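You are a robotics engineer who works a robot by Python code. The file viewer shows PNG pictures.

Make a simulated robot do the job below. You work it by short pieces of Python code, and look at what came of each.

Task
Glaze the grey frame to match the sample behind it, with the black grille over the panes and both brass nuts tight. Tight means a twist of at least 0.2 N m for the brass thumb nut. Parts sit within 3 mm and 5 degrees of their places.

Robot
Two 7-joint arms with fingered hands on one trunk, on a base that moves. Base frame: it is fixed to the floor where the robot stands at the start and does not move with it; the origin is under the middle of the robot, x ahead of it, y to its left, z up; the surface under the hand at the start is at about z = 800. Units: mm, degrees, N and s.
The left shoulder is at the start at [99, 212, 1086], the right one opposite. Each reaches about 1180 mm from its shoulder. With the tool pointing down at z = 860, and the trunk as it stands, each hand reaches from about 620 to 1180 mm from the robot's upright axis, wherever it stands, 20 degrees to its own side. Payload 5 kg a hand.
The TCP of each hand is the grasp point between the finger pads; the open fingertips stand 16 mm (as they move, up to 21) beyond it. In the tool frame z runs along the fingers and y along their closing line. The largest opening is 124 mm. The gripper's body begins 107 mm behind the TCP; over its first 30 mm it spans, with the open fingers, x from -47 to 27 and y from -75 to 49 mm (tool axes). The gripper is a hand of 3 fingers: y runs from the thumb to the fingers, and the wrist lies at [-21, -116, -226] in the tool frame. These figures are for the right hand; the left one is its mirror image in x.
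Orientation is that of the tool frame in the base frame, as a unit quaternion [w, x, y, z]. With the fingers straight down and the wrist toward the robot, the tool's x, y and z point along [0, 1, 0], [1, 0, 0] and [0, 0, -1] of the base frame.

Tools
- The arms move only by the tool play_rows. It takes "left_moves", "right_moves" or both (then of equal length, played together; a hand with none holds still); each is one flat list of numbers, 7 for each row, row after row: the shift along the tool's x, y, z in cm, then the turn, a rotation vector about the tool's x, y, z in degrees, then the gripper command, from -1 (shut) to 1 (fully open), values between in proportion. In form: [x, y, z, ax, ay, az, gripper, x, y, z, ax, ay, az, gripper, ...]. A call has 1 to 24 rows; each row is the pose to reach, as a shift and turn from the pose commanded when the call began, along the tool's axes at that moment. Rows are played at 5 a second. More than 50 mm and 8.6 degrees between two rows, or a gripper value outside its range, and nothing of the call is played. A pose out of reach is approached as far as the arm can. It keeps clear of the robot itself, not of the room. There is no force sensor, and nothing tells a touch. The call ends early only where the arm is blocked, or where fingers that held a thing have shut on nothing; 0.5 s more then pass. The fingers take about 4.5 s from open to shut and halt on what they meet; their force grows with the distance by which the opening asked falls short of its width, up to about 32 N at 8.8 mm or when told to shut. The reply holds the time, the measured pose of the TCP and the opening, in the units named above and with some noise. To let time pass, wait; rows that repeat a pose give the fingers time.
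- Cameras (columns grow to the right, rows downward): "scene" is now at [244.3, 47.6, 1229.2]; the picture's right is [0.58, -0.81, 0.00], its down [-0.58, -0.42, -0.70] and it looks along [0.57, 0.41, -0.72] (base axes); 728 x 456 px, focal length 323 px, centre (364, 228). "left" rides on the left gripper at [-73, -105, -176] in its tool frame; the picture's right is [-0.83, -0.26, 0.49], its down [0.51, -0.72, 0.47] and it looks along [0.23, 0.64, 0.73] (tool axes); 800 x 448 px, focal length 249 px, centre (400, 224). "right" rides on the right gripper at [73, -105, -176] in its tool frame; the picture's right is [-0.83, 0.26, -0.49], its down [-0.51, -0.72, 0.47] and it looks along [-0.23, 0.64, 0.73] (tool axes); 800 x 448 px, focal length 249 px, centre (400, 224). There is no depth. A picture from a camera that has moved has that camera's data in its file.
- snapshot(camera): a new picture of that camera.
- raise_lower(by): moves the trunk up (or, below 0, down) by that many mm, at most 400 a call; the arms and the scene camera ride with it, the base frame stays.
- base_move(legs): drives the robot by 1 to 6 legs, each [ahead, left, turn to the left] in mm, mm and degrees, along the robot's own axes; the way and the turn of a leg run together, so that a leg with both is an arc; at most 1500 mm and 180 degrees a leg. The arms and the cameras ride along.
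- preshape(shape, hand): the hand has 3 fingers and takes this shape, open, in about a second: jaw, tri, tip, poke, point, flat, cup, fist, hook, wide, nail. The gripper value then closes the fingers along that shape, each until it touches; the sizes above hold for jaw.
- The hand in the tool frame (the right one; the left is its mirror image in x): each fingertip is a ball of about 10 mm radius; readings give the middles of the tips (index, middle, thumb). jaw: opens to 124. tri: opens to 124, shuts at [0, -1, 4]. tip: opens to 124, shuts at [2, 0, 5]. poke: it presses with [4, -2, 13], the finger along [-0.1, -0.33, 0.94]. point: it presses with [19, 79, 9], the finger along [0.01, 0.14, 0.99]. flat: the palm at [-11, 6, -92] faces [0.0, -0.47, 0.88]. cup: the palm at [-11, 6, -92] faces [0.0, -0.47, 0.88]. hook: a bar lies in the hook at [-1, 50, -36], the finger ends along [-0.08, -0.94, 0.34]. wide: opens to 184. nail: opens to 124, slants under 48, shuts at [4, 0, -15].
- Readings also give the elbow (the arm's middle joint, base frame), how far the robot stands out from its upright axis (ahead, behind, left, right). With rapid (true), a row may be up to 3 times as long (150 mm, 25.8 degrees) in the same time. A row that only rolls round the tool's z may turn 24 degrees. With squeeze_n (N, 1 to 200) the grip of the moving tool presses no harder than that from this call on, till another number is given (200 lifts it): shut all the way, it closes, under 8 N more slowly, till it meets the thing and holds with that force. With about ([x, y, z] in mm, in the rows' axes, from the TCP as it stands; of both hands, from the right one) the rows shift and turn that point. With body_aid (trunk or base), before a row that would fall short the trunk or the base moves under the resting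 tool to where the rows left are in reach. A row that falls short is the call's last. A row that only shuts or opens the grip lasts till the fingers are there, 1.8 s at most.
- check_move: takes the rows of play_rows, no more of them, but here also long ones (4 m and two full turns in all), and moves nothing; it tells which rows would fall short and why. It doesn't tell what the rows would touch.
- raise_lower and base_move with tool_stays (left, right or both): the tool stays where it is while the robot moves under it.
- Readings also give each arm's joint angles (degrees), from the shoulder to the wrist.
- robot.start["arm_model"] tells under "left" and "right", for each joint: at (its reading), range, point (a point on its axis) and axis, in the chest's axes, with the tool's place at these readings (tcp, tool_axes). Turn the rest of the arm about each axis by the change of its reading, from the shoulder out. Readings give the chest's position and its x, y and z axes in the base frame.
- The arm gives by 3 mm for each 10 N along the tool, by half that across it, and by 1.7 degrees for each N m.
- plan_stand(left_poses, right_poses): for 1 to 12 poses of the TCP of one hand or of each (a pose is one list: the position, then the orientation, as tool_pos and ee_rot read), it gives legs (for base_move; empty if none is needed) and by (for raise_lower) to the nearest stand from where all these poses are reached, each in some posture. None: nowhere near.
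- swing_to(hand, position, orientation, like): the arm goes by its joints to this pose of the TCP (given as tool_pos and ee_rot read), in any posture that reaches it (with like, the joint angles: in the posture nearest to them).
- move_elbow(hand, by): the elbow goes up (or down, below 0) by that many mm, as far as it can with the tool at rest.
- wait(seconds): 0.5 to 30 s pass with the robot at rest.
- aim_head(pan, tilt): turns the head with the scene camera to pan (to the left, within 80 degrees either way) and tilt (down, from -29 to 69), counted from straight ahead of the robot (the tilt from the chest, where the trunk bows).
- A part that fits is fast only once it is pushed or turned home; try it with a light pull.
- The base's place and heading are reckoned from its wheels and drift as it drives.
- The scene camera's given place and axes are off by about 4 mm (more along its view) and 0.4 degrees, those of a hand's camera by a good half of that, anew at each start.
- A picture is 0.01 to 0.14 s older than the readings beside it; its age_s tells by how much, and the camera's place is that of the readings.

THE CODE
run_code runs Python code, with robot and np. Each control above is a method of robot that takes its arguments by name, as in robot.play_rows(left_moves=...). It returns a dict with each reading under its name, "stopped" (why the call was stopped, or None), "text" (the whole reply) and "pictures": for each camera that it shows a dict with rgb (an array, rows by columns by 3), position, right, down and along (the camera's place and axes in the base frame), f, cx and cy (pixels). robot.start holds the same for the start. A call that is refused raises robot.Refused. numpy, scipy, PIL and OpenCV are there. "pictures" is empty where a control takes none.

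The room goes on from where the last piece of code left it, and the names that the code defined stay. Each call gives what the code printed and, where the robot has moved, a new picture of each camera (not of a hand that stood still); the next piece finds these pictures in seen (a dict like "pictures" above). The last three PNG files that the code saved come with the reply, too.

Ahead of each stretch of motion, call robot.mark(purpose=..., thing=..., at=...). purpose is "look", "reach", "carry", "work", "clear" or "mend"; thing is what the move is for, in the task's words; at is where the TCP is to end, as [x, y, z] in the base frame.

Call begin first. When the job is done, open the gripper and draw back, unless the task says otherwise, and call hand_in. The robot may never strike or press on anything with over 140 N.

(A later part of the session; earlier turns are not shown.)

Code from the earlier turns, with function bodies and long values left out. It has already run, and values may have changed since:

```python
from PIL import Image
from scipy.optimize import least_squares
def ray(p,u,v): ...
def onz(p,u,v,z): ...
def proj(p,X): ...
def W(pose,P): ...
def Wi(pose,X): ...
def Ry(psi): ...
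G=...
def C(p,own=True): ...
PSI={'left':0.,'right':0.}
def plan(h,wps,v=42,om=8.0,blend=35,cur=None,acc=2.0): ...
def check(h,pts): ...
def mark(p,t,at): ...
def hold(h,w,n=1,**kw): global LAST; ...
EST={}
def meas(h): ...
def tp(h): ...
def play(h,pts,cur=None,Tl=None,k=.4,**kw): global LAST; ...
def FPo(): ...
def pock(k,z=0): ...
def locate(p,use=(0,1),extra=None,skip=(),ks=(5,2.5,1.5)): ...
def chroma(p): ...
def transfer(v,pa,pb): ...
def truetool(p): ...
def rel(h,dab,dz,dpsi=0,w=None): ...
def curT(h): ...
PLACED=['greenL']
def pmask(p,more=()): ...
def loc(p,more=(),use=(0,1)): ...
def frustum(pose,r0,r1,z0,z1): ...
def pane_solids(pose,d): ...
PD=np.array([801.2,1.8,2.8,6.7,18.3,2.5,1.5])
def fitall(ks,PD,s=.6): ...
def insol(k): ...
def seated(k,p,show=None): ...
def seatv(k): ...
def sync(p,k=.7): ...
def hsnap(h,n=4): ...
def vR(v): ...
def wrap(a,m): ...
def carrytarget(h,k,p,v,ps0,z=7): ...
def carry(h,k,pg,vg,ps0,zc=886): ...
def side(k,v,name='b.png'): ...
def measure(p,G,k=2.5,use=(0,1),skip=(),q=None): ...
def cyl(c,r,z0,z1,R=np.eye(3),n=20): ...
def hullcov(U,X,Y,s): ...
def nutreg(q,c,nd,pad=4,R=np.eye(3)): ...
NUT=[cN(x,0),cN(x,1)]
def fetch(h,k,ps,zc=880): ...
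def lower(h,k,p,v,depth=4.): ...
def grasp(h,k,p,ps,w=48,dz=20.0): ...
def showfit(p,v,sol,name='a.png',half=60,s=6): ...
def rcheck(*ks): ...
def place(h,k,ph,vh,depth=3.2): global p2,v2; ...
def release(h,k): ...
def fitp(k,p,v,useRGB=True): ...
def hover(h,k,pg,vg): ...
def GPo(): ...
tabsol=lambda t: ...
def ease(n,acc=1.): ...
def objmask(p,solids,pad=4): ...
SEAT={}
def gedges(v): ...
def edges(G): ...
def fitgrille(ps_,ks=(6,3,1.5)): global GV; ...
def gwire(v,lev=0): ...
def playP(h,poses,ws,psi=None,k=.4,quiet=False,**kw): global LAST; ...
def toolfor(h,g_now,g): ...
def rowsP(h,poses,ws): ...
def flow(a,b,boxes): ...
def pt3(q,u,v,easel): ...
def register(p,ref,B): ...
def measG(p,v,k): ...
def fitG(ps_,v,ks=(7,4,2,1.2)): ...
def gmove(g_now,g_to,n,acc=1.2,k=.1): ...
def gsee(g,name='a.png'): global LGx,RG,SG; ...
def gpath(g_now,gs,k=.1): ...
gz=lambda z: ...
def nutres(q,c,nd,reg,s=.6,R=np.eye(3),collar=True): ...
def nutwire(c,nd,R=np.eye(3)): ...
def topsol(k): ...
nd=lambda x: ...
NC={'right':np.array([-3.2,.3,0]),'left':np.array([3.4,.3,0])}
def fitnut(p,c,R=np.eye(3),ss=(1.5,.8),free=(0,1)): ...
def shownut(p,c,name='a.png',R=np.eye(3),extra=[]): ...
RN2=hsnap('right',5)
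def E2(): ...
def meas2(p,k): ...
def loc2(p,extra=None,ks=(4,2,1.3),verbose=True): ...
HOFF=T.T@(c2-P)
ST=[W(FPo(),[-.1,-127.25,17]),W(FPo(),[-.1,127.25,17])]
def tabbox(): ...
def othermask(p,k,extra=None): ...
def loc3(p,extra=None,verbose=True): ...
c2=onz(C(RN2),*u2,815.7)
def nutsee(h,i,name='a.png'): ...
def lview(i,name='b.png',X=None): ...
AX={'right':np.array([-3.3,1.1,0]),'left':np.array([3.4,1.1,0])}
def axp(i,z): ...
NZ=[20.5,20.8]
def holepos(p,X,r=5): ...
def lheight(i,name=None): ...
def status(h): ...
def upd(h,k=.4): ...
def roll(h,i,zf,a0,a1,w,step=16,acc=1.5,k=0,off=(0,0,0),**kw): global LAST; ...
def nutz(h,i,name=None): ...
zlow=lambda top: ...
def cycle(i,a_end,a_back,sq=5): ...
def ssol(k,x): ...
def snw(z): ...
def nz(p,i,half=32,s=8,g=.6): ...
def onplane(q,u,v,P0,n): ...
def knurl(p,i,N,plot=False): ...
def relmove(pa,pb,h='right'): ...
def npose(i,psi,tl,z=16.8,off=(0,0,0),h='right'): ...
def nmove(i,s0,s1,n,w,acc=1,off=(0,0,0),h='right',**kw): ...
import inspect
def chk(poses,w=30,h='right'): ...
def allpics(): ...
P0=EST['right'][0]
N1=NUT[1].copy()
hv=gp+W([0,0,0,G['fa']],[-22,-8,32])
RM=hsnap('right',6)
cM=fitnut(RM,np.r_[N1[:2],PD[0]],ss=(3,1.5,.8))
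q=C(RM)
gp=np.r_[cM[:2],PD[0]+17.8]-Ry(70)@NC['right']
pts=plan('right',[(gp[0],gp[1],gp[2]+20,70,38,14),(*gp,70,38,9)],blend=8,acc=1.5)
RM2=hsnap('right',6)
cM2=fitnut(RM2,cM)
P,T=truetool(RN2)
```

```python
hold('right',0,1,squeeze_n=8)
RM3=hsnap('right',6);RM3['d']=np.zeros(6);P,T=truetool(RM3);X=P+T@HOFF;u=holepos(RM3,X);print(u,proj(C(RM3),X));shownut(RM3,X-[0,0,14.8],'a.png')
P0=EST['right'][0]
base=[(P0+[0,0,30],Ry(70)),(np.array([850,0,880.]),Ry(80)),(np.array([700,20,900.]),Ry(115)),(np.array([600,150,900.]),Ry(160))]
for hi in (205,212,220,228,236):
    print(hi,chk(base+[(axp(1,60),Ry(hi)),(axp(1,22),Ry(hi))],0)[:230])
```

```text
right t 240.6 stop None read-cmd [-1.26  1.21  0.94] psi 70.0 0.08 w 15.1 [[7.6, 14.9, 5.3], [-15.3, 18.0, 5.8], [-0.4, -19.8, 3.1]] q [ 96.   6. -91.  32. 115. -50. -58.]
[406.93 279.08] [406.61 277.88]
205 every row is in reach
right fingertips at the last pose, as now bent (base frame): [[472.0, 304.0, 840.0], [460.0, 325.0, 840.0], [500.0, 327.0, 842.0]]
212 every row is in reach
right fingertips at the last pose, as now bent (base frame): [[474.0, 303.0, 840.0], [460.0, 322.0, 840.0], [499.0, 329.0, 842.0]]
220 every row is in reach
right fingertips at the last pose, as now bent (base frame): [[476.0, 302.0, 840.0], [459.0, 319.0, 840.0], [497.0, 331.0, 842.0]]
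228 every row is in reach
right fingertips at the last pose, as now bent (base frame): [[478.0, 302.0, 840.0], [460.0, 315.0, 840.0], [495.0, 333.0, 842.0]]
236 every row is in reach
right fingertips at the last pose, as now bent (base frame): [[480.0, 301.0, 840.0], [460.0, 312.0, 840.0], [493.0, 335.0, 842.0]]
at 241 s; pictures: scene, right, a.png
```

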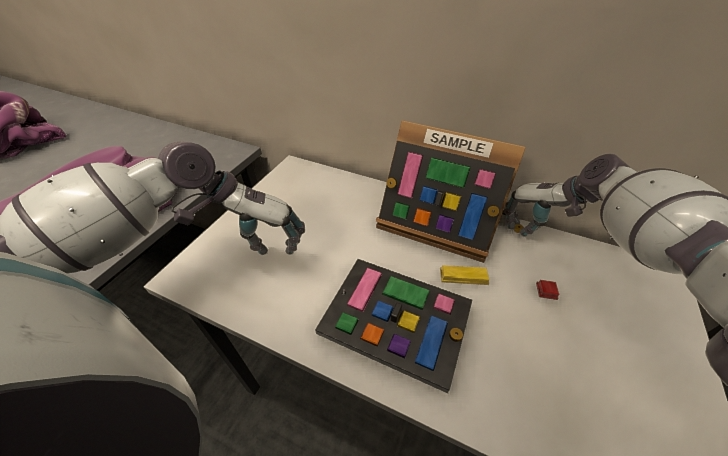

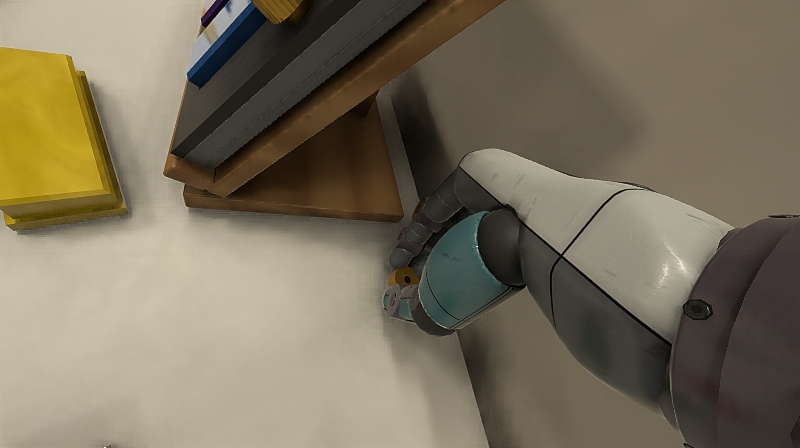

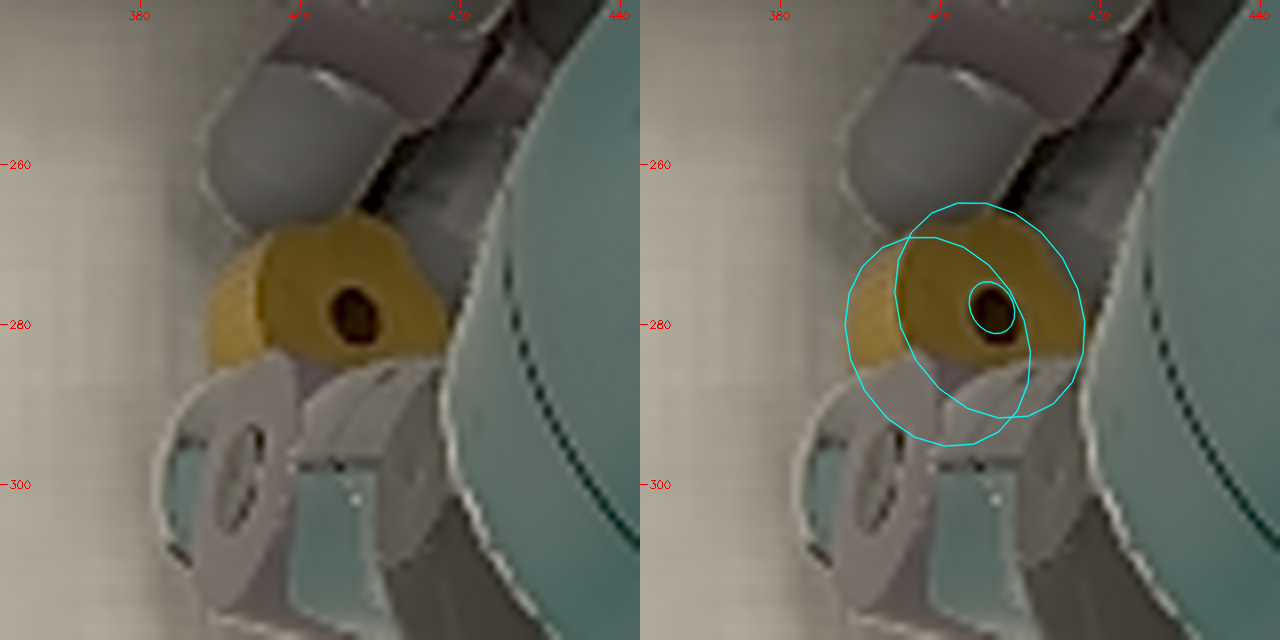

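```python
q=C(RM3);d=ray(q,*u);X=q['position']+d*((P+T@[0,0,2.75]-q['position'])@T[:,2])/(d@T[:,2]);HOFF=T.T@(X-P);print(HOFF)
HI=225
tg=ST[1]+[0,0,14.8+5]-Ry(HI)@HOFF
pts=plan('right',[(P0[0]-2,P0[1]-1,P0[2]+32,70,0,16),(850,0,875,92,0),(700,25,895,132,0),(tg[0],tg[1],tg[2]+36,HI-10,0),(*tg,HI,0,22)],blend=30,om=8.45,v=44,acc=1.6)
print(pts.round(1));check('right',pts)
```

```text
[-4.13  0.59  2.75]
[[931.5  58.5 823.6  70.    0. ]
 [930.2  57.8 838.8  70.1   0. ]
 [911.4  44.3 856.1  75.1   0. ]
 [881.1  22.5 865.5  83.4   0. ]
 [850.7   6.  873.7  91.8   0. ]
 [819.6   5.1 879.1 100.1   0. ]
 [788.4  10.3 883.2 108.4   0. ]
 [757.1  15.5 887.4 116.8   0. ]
 [725.9  20.8 891.5 125.1   0. ]
 [697.7  33.4 894.4 133.4   0. ]
 [674.8  59.1 894.8 141.8   0. ]
 [653.3  88.2 894.6 150.1   0. ]
 [631.8 117.3 894.4 158.4   0. ]
 [610.3 146.3 894.2 166.8   0. ]
 [588.8 175.4 894.1 175.1   0. ]
 [567.3 204.5 893.9 183.4   0. ]
 [545.8 233.6 893.7 191.8   0. ]
 [524.3 262.6 893.5 200.1   0. ]
 [502.8 291.7 893.3 208.5   0. ]
 [487.5 312.3 884.5 216.8   0. ]
 [485.9 314.6 864.  223.1   0. ]
 [485.9 314.6 857.2 225.    0. ]]
22 rows: every row is in reach
right fingertips at the last pose, as now bent (base frame): [[480.0, 299.0, 852.0], [463.0, 314.0, 852.0], [500.0, 330.0, 854.0]]
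at 241 s; pictures: scene
```

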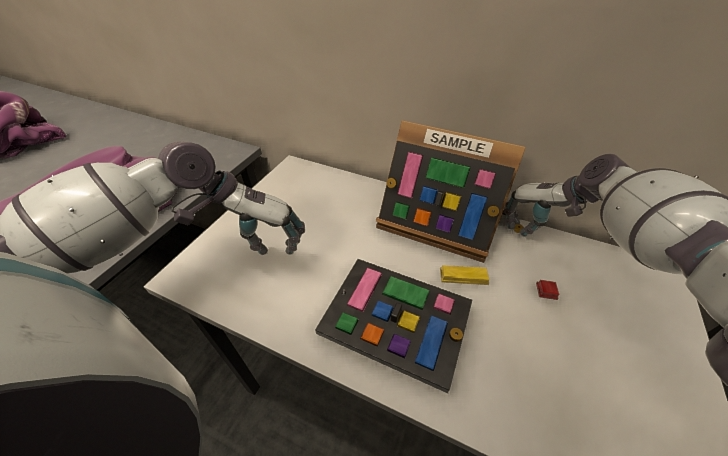

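```python
tg=ST[1]+[0,0,14.8+6.5]-Ry(HI)@HOFF
pts=plan('right',[(P0[0]-2,P0[1]-1,P0[2]+32,70,0,16),(850,0,875,92,0),(700,25,895,132,0),(tg[0],tg[1],tg[2]+36,HI-10,0),(*tg,HI,0,18)],blend=30,om=8.45,v=44,acc=2)
mark('carry','brass nut',axp(1,23.5));play('right',pts,k=.6)
RM4,X4=nutsee('right',1,'a.png');lv=lview(1,'b.png');print(lv['d'])
```

```text
meas-cmd [-0.34  1.49  0.58] [ 0.2  -0.19  0.1 ]
right t 245.6 stop None read-cmd [-1.87  0.74  0.35] psi 225.0 0.08 w 13.4 [[7.6, 14.9, 5.3], [-16.6, 17.0, 4.6], [1.2, -19.4, 3.4]] q [  95.  -20.  -98.   63.  101. -109. -138.]
 hole px [406.62 279.08] in tool [-3.85  0.43  2.75] top rel stud tip [ 0.1   0.78 21.42] on-axis top over grille 33.3 miss 0.79 tool [485.5  315.44 858.82] cmd [485.67 315.46 859.05] [0.14 0.22] -134.96
[ 0.5   0.06  0.29 -0.07  0.04  0.04]
at 246 s; pictures: scene, right, a.png, b.png
```

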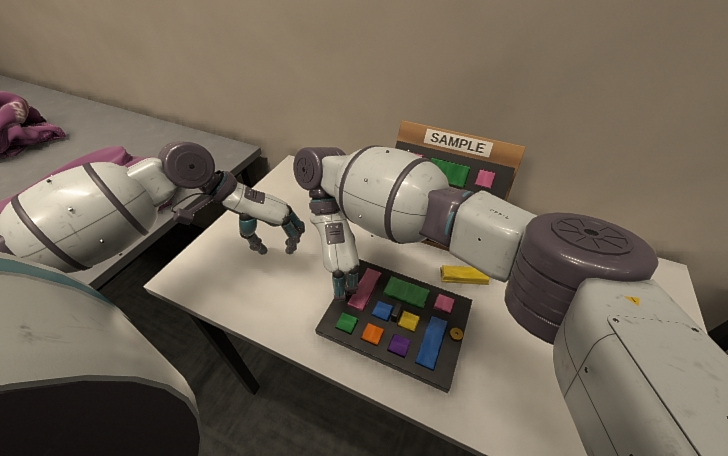

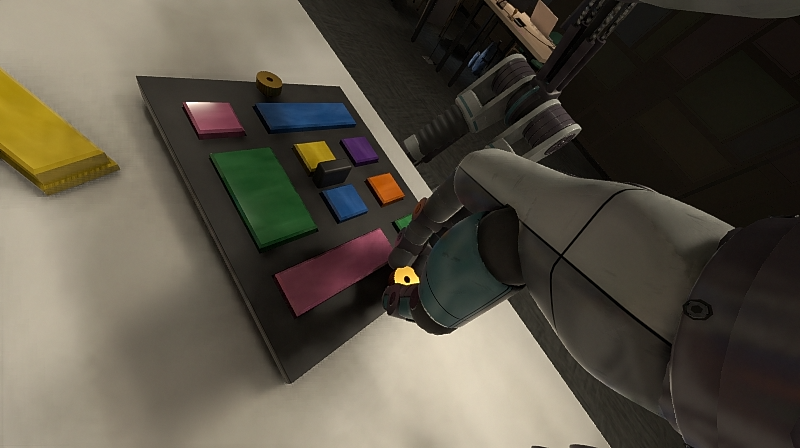

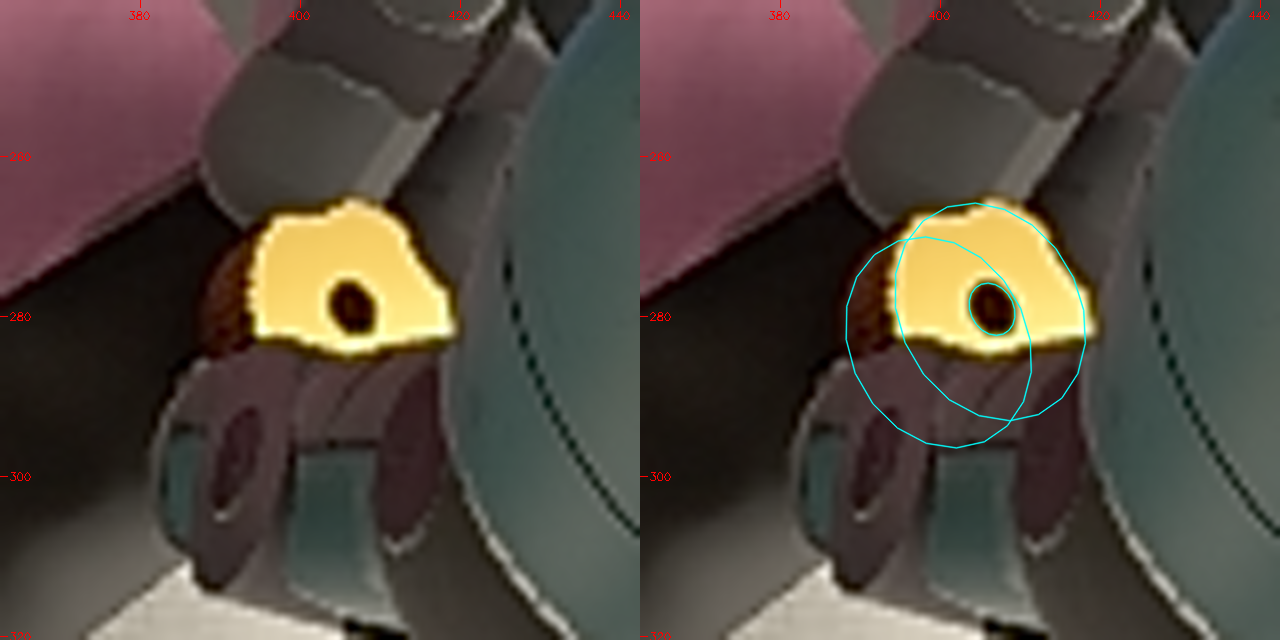

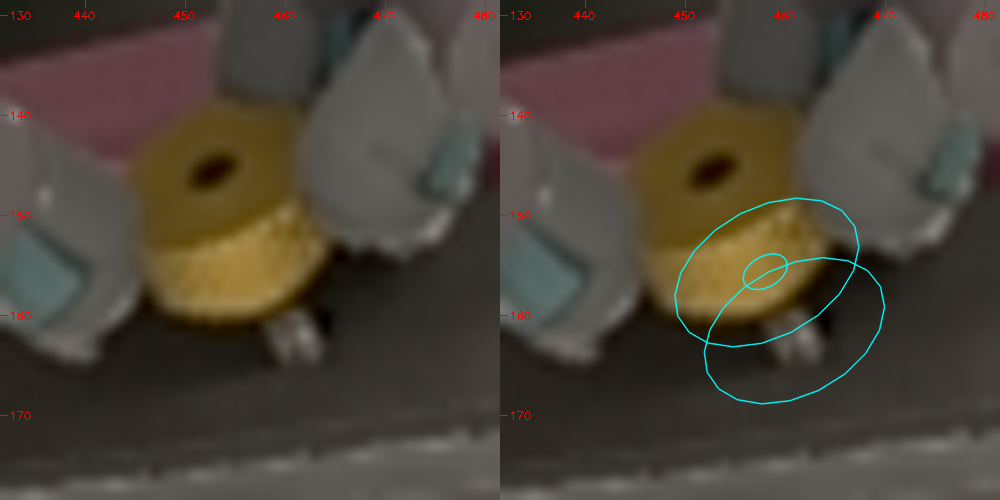

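```python
def tri2(pr,pl,X0):
    ur=holepos(pr,X0);ul=holepos(pl,X0,2);qr,ql=C(pr),C(pl)
    r=least_squares(lambda X:np.r_[proj(qr,X)-ur,proj(ql,X)-ul],X0);P,T=truetool(pr)
    print(' two cams: top rel stud axis',Wi(FPo(),r.x)-Wi(FPo(),axp(1,0)),'res',r.fun,'in tool',T.T@(r.x-P));return r.x
Xn=tri2(RM4,lv,X4)
for k in PLACED:
    s=topsol(k)(SEAT[k]);V=np.vstack([np.array(f).reshape(-1,3) for so in s for f in so]) if not isinstance(s[0],np.ndarray) else np.vstack([np.array(f).reshape(-1,3) for f in s])
    l=np.array([Wi(FPo(),v) for v in V])-Wi(FPo(),axp(1,0));print(k,l.min(0),l.max(0))
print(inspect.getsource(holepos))
```

```text
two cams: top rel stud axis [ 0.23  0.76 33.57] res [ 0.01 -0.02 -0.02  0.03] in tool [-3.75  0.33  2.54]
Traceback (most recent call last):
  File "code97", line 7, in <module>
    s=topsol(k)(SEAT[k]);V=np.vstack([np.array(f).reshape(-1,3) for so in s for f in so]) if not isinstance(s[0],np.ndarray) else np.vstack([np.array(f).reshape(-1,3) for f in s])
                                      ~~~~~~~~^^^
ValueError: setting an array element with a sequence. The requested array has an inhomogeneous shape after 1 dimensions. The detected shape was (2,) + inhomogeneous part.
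at 246 s; pictures: none, as the robot has not moved
```

```python
def verts(o):
    if isinstance(o,np.ndarray):return [o] if o.ndim==2 and o.shape[1]==3 else []
    if isinstance(o,(list,tuple)):return [v for e in o for v in verts(e)]
    return []
for k in PLACED:
    V=np.vstack(verts(topsol(k)(SEAT[k])));l=np.array([Wi(FPo(),v) for v in V])-Wi(FPo(),axp(1,0));print(k,l.min(0),l.max(0))
```

```text
greenL [  33.26 -174.82    0.41] [ 82.54 -81.6    8.79]
purple [ -82.73 -174.85    0.02] [ -47.54 -139.67    8.4 ]
blueL [ -83.06 -233.04   -0.11] [  24.11 -197.87    8.27]
pink [  47.08 -232.52    0.61] [  82.62 -196.97    8.99]
yellow [ -25.23 -175.44    0.38] [   9.95 -140.26    8.76]
blue [ -25.29 -114.74   -0.  ] [ 10.07 -79.39   8.38]
orange [ -83.15 -116.42    0.06] [-47.93 -81.2    8.44]
pinkL [-25.33 -57.52   0.55] [ 81.88 -22.22   8.93]
green [-83.31 -57.64   0.25] [-47.55 -21.88   8.63]
at 246 s; pictures: none, as the robot has not moved
```

```python
w1=rel('right',[-.2,-.77],-4);w2=rel('right',[-.2,-.77],-12.2)
pts=plan('right',[(*w1,3.5),(*w2,3.5)],blend=1,acc=1);print(pts.round(2))
play('right',pts,k=0)
RM5,X5=nutsee('right',1,'a.png');lv=lview(1,'b.png');Xn=tri2(RM5,lv,X5)
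```

```text
[[485.65 315.16 857.55 225.06   0.  ]
 [485.62 314.68 854.52 225.06   0.  ]
 [485.62 314.67 851.45 225.06   0.  ]
 [485.62 314.67 848.39 225.06   0.  ]
 [485.62 314.67 846.85 225.06   0.  ]]
right t 246.9 stop None read-cmd [-0.42  0.53  1.65] psi 225.1 -0.09 w 13.3 [[7.6, 14.9, 5.3], [-16.6, 17.0, 4.6], [1.2, -19.4, 3.4]] q [  94.  -20.  -99.   62.  100. -109. -139.]
 hole px [406.66 279.06] in tool [-3.87  0.47  2.75] top rel stud tip [-0.03 -0.22 10.31] on-axis top over grille 22.29 miss 0.22 tool [485.62 314.44 847.71] cmd [485.62 314.67 846.85] [0.1  0.15] -135.06
 two cams: top rel stud axis [ 0.12 -0.23 22.47] res [ 0.   -0.   -0.    0.01] in tool [-3.78  0.35  2.54]
at 247 s; pictures: scene, right, a.png, b.png
```

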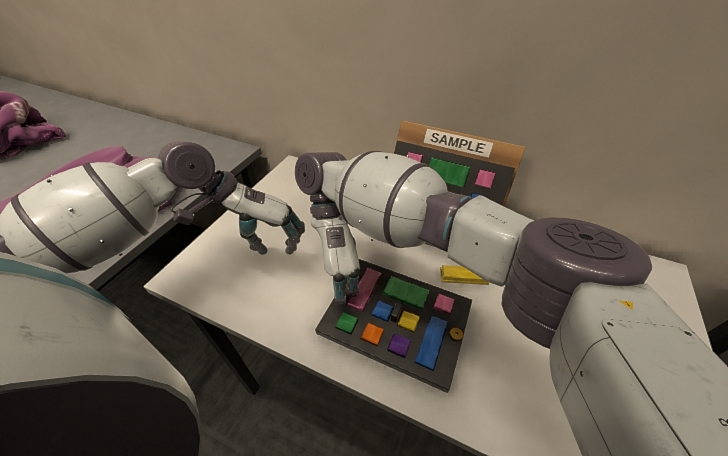

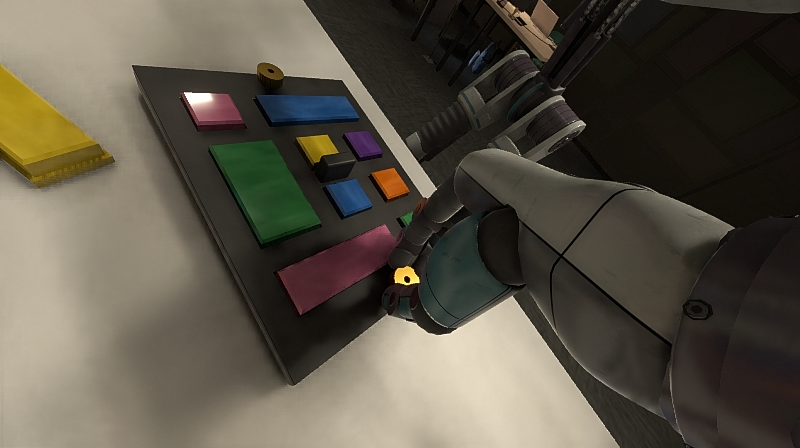

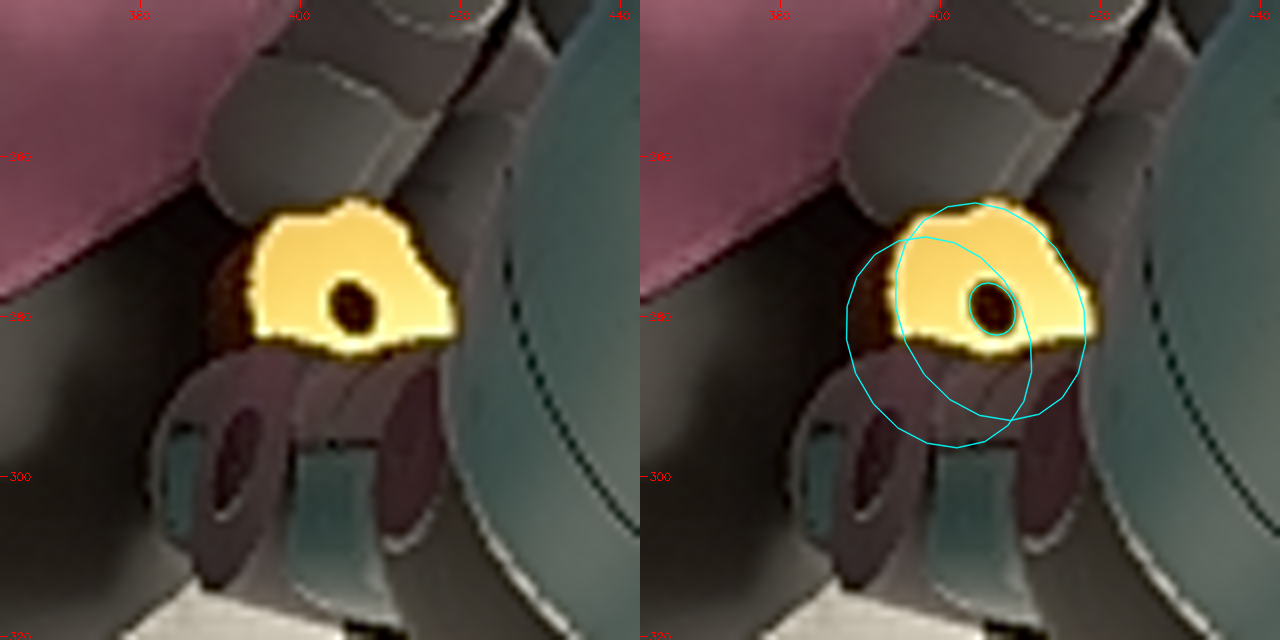

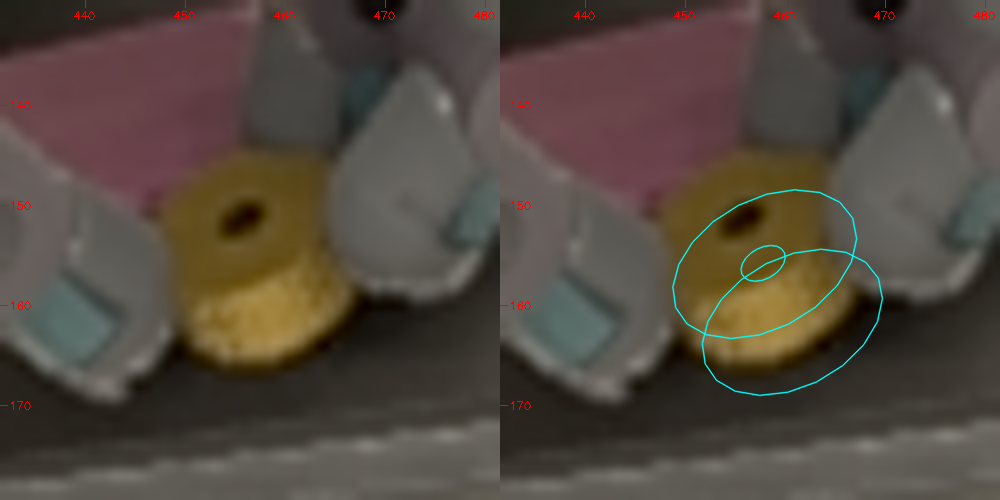

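```python
AX0=AX['right'].copy();AX['right']=np.array([-3.75,.45,0])
zf=lambda a:np.interp(a,[0,60,100,150,190,225],[23.1,23.1,23.4,23.0,23.1,24.2])
print(chk([(axp(1,zf(a))-Ry(a)@AX['right'],Ry(a)) for a in (200,160,120,80,40,0,-20)],0)[:200])
mark('work','brass nut',axp(1,23));roll('right',1,zf,PSI['right'],0,0,14,2)
RM6,X6=nutsee('right',1,'a.png');lv=lview(1,'b.png')
Image.fromarray(np.clip(lv['rgb'],0,255).astype(np.uint8)).save('c.png')
```

```text
every row is in reach
right fingertips at the last pose, as now bent (base frame): [[500.0, 323.0, 840.0], [494.0, 300.0, 840.0], [466.0, 328.0, 841.0]]
right t 251.2 stop None read-cmd [-0.19  1.07  1.  ] psi 0.0 0.00 w 12.3 [[9.1, 15.0, 5.2], [-15.8, 16.1, 5.3], [1.2, -19.4, 3.4]] q [  73.   -5.  -88.  102.   15. -106.   92.]
 hole px [406.31 278.47] in tool [-3.42  0.81  2.75] top rel stud tip [ 0.29 -0.37  7.97] on-axis top over grille 20.56 miss 0.03 tool [482.1  320.18 845.38] cmd [482.09 320.83 845.8 ] [-0.18  0.14] -0.13
at 251 s; pictures: scene, right, a.png, b.png, c.png
```

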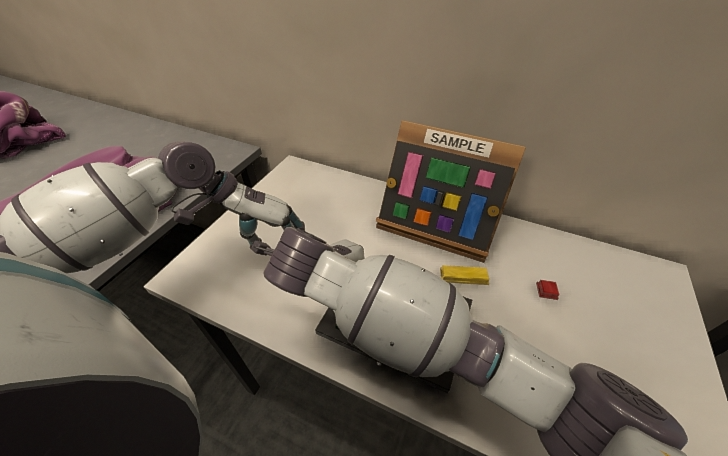

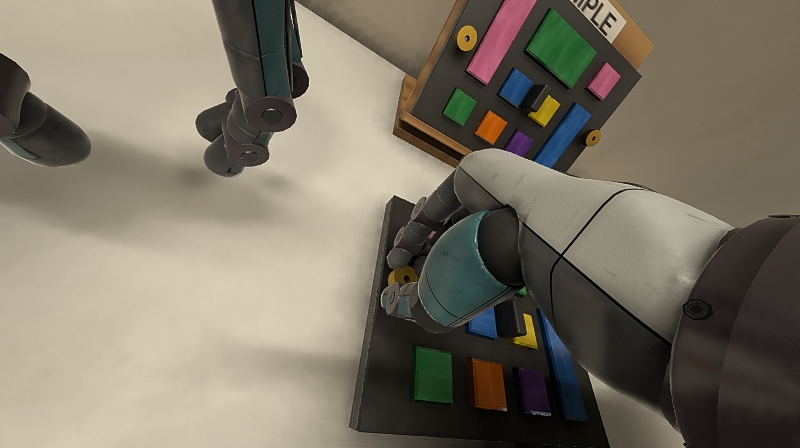

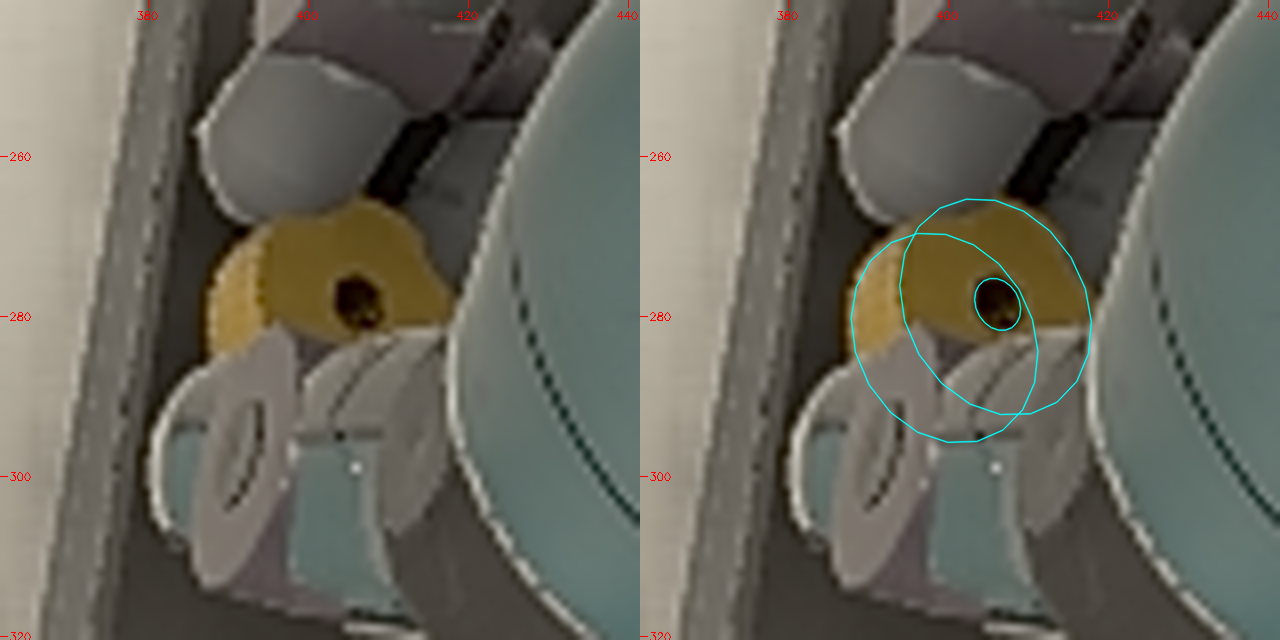

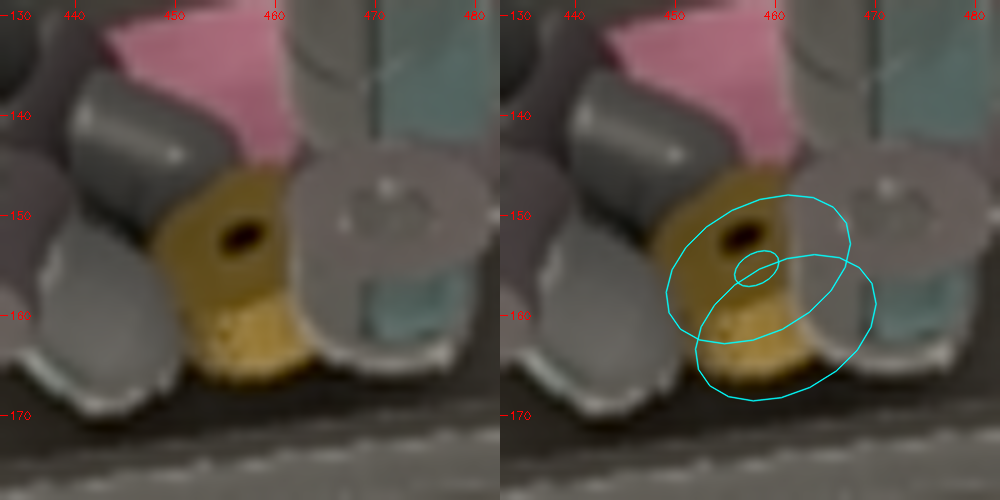

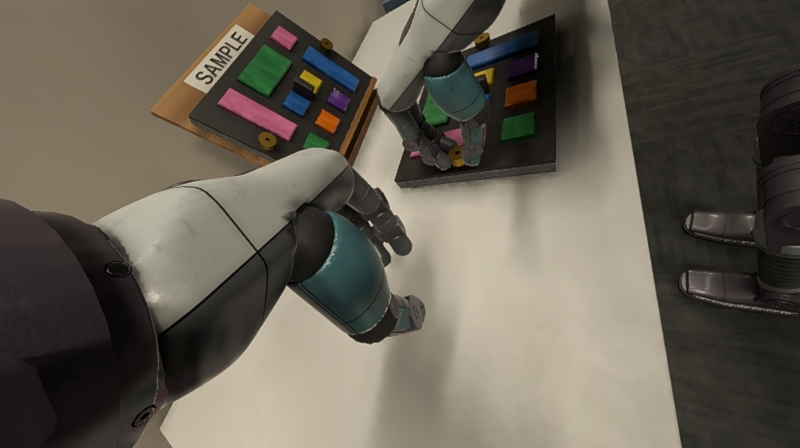

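```python
AX['right']=AX0.copy();NZ[1]=20.5;NZ[1]=lheight(1)
def windback(i,a_back,zadd=.3):
    hold('right',27,1);zn=zlow(NZ[i])+zadd
    return roll('right',i,lambda a:np.interp(a,[a_back-25,a_back],[25.6,zn]),PSI['right'],a_back,27,21,2)
def stroke(i,a_end,sq=5,zadd=.3):
    zt=zlow(NZ[i])+zadd;mark('work','brass nut',axp(i,zt));hold('right',0,1,squeeze_n=sq)
    if LAST['right_grip_width']<9:return False
    r=roll('right',i,lambda a:zt,PSI['right'],a_end,0,16)
    z0=NZ[i];NZ[i]-=.5;nutz('right',i,'c.png');NZ[i]=lheight(i,'b.png');return not r['stopped'] and z0-NZ[i]>.3
for it in range(2):
    if windback(1,210)['stopped']:break
    p,z=nutz('right',1,'a.png');zl=lheight(1)
    if abs(zl-NZ[1])>.6:print('height changed');break
    if not stroke(1,-8):break
```

```text
LEFT cam height 20.29 [-0.06  0.03] d [ 0.46  0.27  0.25 -0.07  0.04  0.03]
right t 252.5 stop None read-cmd [-0.19  1.07  0.7 ] psi 0.0 -0.16 w 28.4 [[8.2, 23.1, 5.4], [-15.9, 24.4, 4.7], [0.2, -25.5, 2.4]] q [  73.   -5.  -88.  101.   15. -107.   92.]
right t 255.6 stop None read-cmd [ 0.36  0.83 -1.42] psi 210.0 -0.26 w 28.4 [[8.2, 23.1, 5.4], [-13.9, 23.1, 5.0], [0.0, -24.3, 3.2]] q [  94.  -18.  -98.   62.  105. -103. -127.]
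 NUT top 21.17 axis point off [ 0.73  0.74 24.  ] psi -150.39
 LEFT cam height 20.39 [-0.32  0.15] d [ 0.5   0.09  0.31 -0.08  0.04  0.03]
right t 256.9 stop None read-cmd [-0.64 -0.17 -0.62] psi 210.0 -0.26 w 17.0 [[8.8, 16.9, 5.5], [-16.8, 17.1, 4.6], [0.3, -19.9, 3.3]] q [  94.  -18.  -98.   62.  105. -103. -127.]
right t 260.6 stop None read-cmd [ 0.19  0.8  -0.72] psi -8.0 -0.03 w 17.0 [[8.8, 16.9, 5.5], [-16.4, 16.0, 4.5], [0.3, -19.9, 3.3]] q [  74.   -7.  -88.  100.   16. -111.   99.]
 (held) axis point off [ 0.31 -0.68 23.32] psi -8.00
 LEFT cam height 19.78 [-0.19  0.09] d [ 0.45  0.29  0.22 -0.06  0.04  0.03]
right t 262.1 stop None read-cmd [ 0.19  0.7  -0.72] psi -8.0 0.13 w 26.1 [[9.0, 22.7, 5.3], [-15.6, 22.9, 5.2], [-0.1, -24.7, 4.3]] q [  74.   -7.  -88.  100.   16. -111.   99.]
right t 265.3 stop None read-cmd [-0.64 -0.07  0.24] psi 210.0 -0.16 w 26.6 [[9.0, 22.7, 5.3], [-15.6, 22.9, 5.2], [-0.1, -24.7, 4.3]] q [  94.  -18.  -97.   62.  105. -104. -127.]
 NUT top 20.93 axis point off [-0.05  0.17 23.97] psi -150.19
 LEFT cam height 19.94 [-0.25  0.12] d [ 0.52  0.2   0.27 -0.08  0.05  0.03]
right t 266.6 stop None read-cmd [ 0.36  0.03 -0.86] psi 210.0 -0.10 w 18.1 [[9.4, 16.7, 3.4], [-15.9, 17.7, 4.0], [-0.1, -19.8, 2.5]] q [  94.  -18.  -98.   62.  105. -104. -127.]
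right t 270.3 stop None read-cmd [-1.31  1.2  -0.86] psi -8.0 -0.11 w 17.2 [[9.8, 15.9, 3.6], [-15.8, 17.2, 5.3], [-0.1, -18.8, 2.4]] q [  73.   -7.  -87.  100.   15. -111.   98.]
 (held) axis point off [-0.5  -0.57 23.47] psi -8.18
 LEFT cam height 19.15 [-0.17  0.08] d [ 0.44  0.3   0.23 -0.06  0.04  0.03]
at 270 s; pictures: scene, right, a.png, c.png, b.png
```

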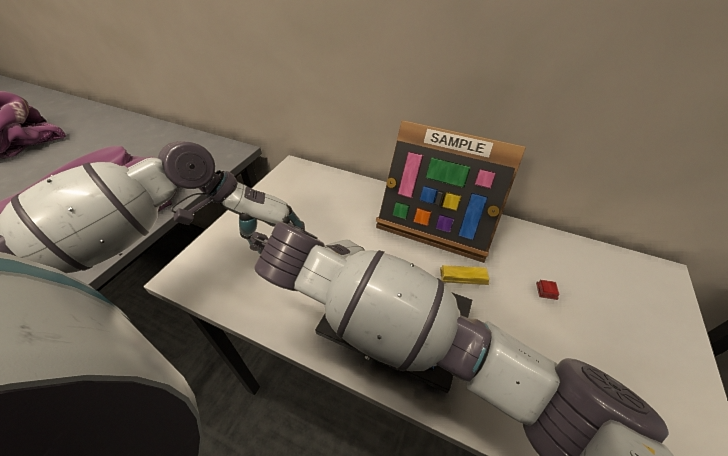

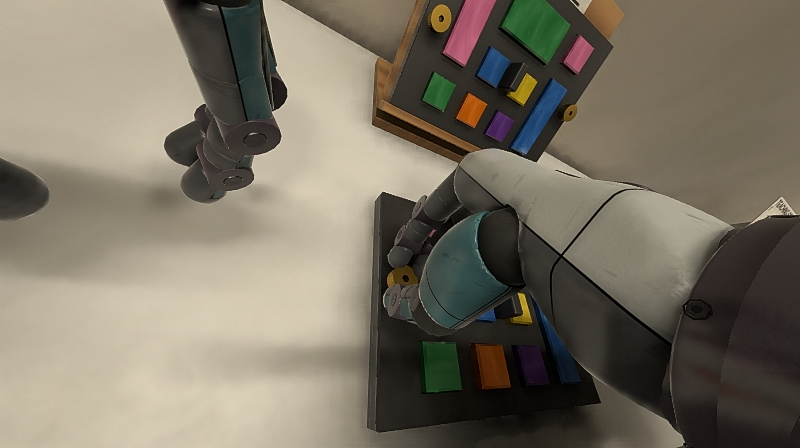

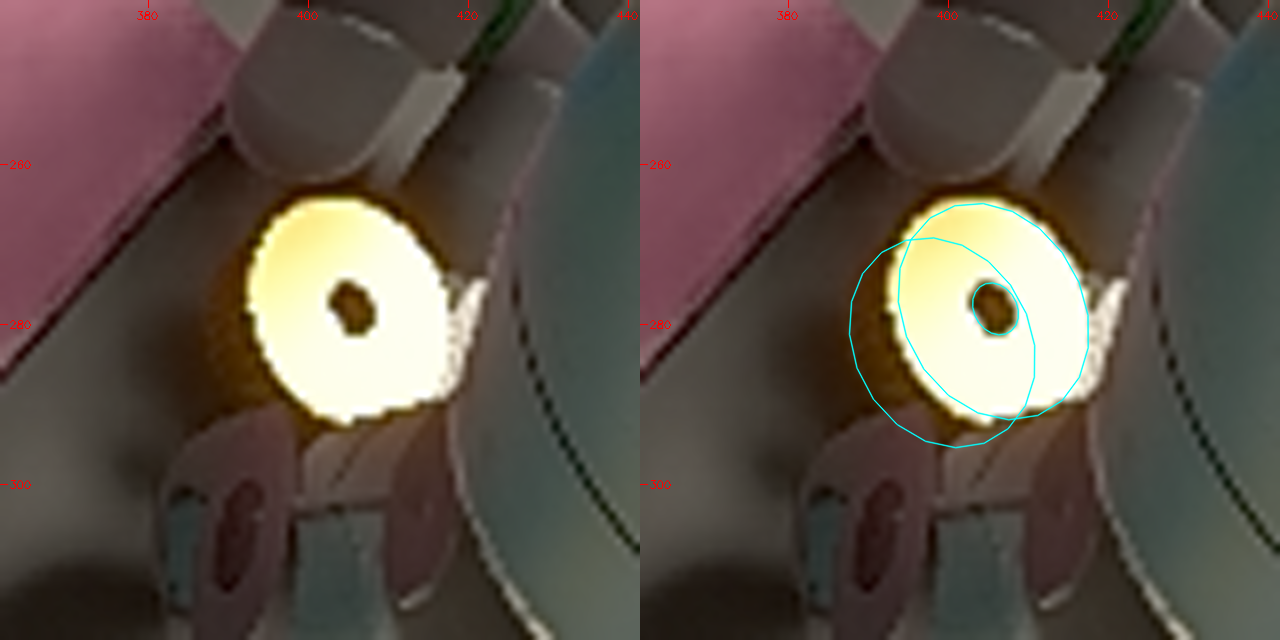

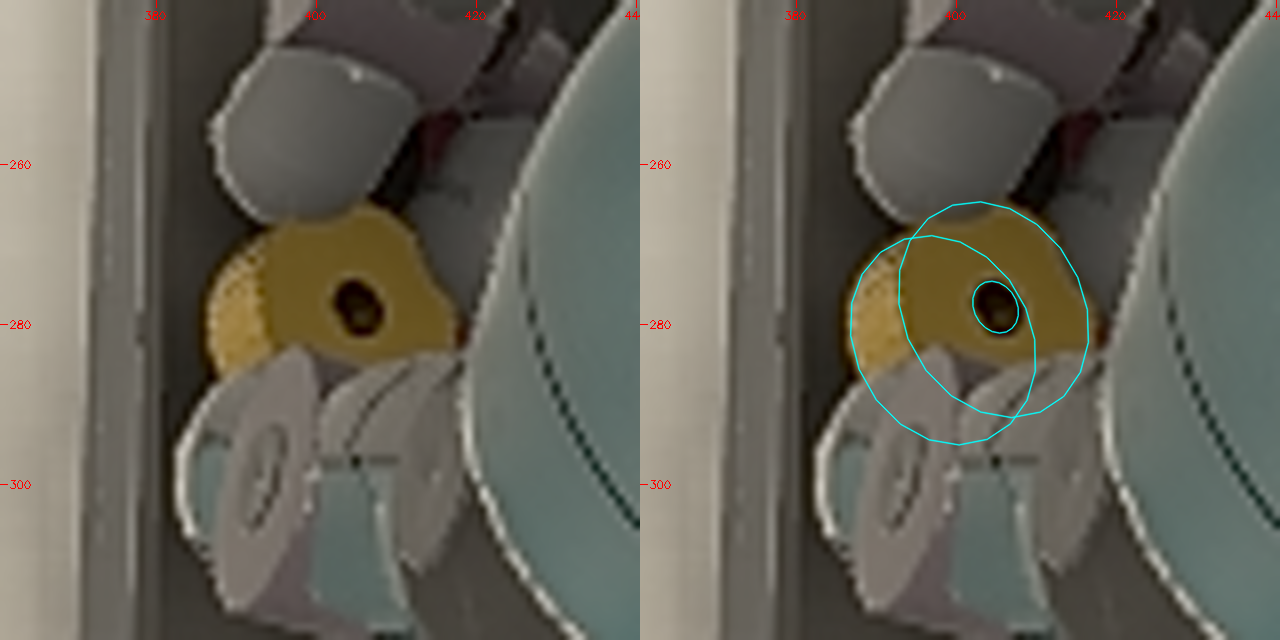

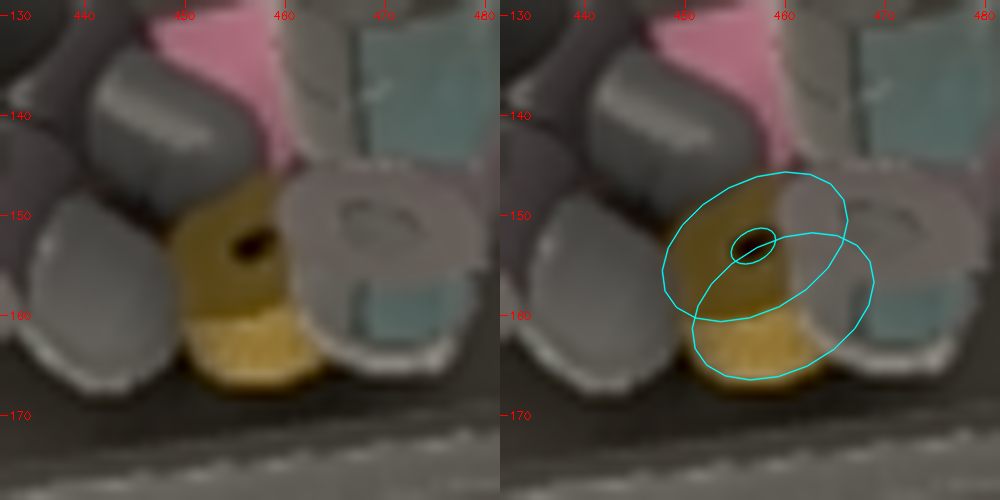

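```python
for it in range(3):
    if windback(1,212)['stopped']:break
    zl=lheight(1)
    if abs(zl-NZ[1])>.6:print('height changed');break
    if not stroke(1,-10):break
```

```text
right t 271.7 stop None read-cmd [-1.21  0.9  -1.06] psi -8.0 -0.03 w 26.9 [[8.3, 23.6, 5.7], [-16.3, 23.7, 4.9], [-1.0, -23.4, 3.0]] q [  73.   -7.  -88.   99.   15. -112.   98.]
right t 275.2 stop None read-cmd [-0.22  0.74 -0.27] psi 212.0 -0.25 w 25.8 [[8.3, 23.6, 5.7], [-15.2, 23.2, 5.6], [0.4, -24.2, 4.0]] q [  95.  -18.  -99.   62.  106. -104. -129.]
 LEFT cam height 19.31 [-0.09  0.04] d [ 0.43  0.06  0.25 -0.06  0.04  0.02]
right t 276.2 stop None read-cmd [-0.72  0.44 -0.47] psi 212.0 -0.15 w 15.8 [[8.7, 16.8, 4.9], [-14.7, 18.8, 4.5], [0.2, -19.7, 3.8]] q [  95.  -18.  -99.   62.  106. -104. -129.]
right t 279.8 stop None read-cmd [-0.33  0.98  0.73] psi -10.0 -0.14 w 16.6 [[7.6, 15.7, 5.2], [-16.2, 18.1, 4.0], [0.4, -19.0, 2.4]] q [  74.   -7.  -89.   99.   17. -112.  102.]
 (held) axis point off [-0.14 -0.21 23.62] psi -10.26
 LEFT cam height 18.38 [ 0.39 -0.18] d [ 0.48  0.24  0.23 -0.06  0.04  0.03]
right t 281.1 stop None read-cmd [ 0.07 -0.92 -0.67] psi -10.0 -0.14 w 26.5 [[7.8, 21.7, 5.2], [-15.8, 22.8, 3.9], [0.6, -24.4, 3.8]] q [  74.   -8.  -89.   99.   17. -112.  102.]
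right t 284.3 stop None read-cmd [ 0.58  1.34 -0.02] psi 212.0 -0.15 w 27.7 [[7.8, 21.7, 5.2], [-15.8, 22.8, 3.9], [-0.2, -24.2, 2.3]] q [  94.  -18.  -98.   61.  105. -104. -129.]
 LEFT cam height 18.61 [-0.11  0.05] d [ 0.49  0.12  0.27 -0.07  0.04  0.03]
right t 285.6 stop None read-cmd [ 0.28  0.84 -0.12] psi 212.0 -0.31 w 18.8 [[8.2, 16.7, 4.4], [-16.0, 17.4, 4.4], [0.4, -19.4, 3.2]] q [  94.  -18.  -98.   62.  105. -104. -128.]
right t 289.3 stop None read-cmd [-0.33  0.18 -0.12] psi -10.0 -0.23 w 17.5 [[8.1, 16.7, 4.7], [-16.0, 17.3, 4.4], [0.4, -19.4, 3.2]] q [  73.   -8.  -88.   99.   16. -112.  101.]
 (held) axis point off [-0.07  0.32 23.99] psi -10.23
 LEFT cam height 17.83 [ 0.19 -0.09] d [ 0.46  0.22  0.26 -0.06  0.04  0.04]
right t 290.7 stop None read-cmd [ 0.07  0.48 -0.82] psi -10.0 0.02 w 26.4 [[8.2, 21.9, 5.1], [-15.5, 22.8, 3.9], [-1.2, -23.9, 4.0]] q [  73.   -8.  -88.   99.   16. -112.  101.]
right t 294.0 stop None read-cmd [0.68 0.54 0.26] psi 212.0 -0.31 w 29.0 [[7.8, 23.0, 4.8], [-15.6, 22.8, 4.9], [-0.4, -25.3, 3.2]] q [  93.  -18.  -97.   62.  104. -104. -129.]
 LEFT cam height 18.12 [-0.13  0.06] d [ 0.45  0.15  0.25 -0.07  0.04  0.03]
right t 295.3 stop None read-cmd [0.48 0.84 0.46] psi 212.0 -0.31 w 15.9 [[8.8, 16.8, 4.6], [-14.7, 17.3, 5.4], [-0.2, -20.2, 2.9]] q [  93.  -18.  -97.   62.  104. -104. -128.]
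right t 299.0 stop None read-cmd [-0.63 -1.02  0.96] psi -10.0 0.18 w 13.9 [[8.0, 17.8, 5.3], [-16.3, 16.2, 5.5], [1.6, -19.0, 4.3]] q [  74.   -7.  -88.   99.   16. -112.  101.]
 (held) axis point off [ 0.02 -0.84 23.1 ] psi -9.89
 LEFT cam height 17.12 [ 0.62 -0.29] d [ 0.44  0.27  0.19 -0.05  0.04  0.03]
at 299 s; pictures: scene, right, c.png, b.png
```

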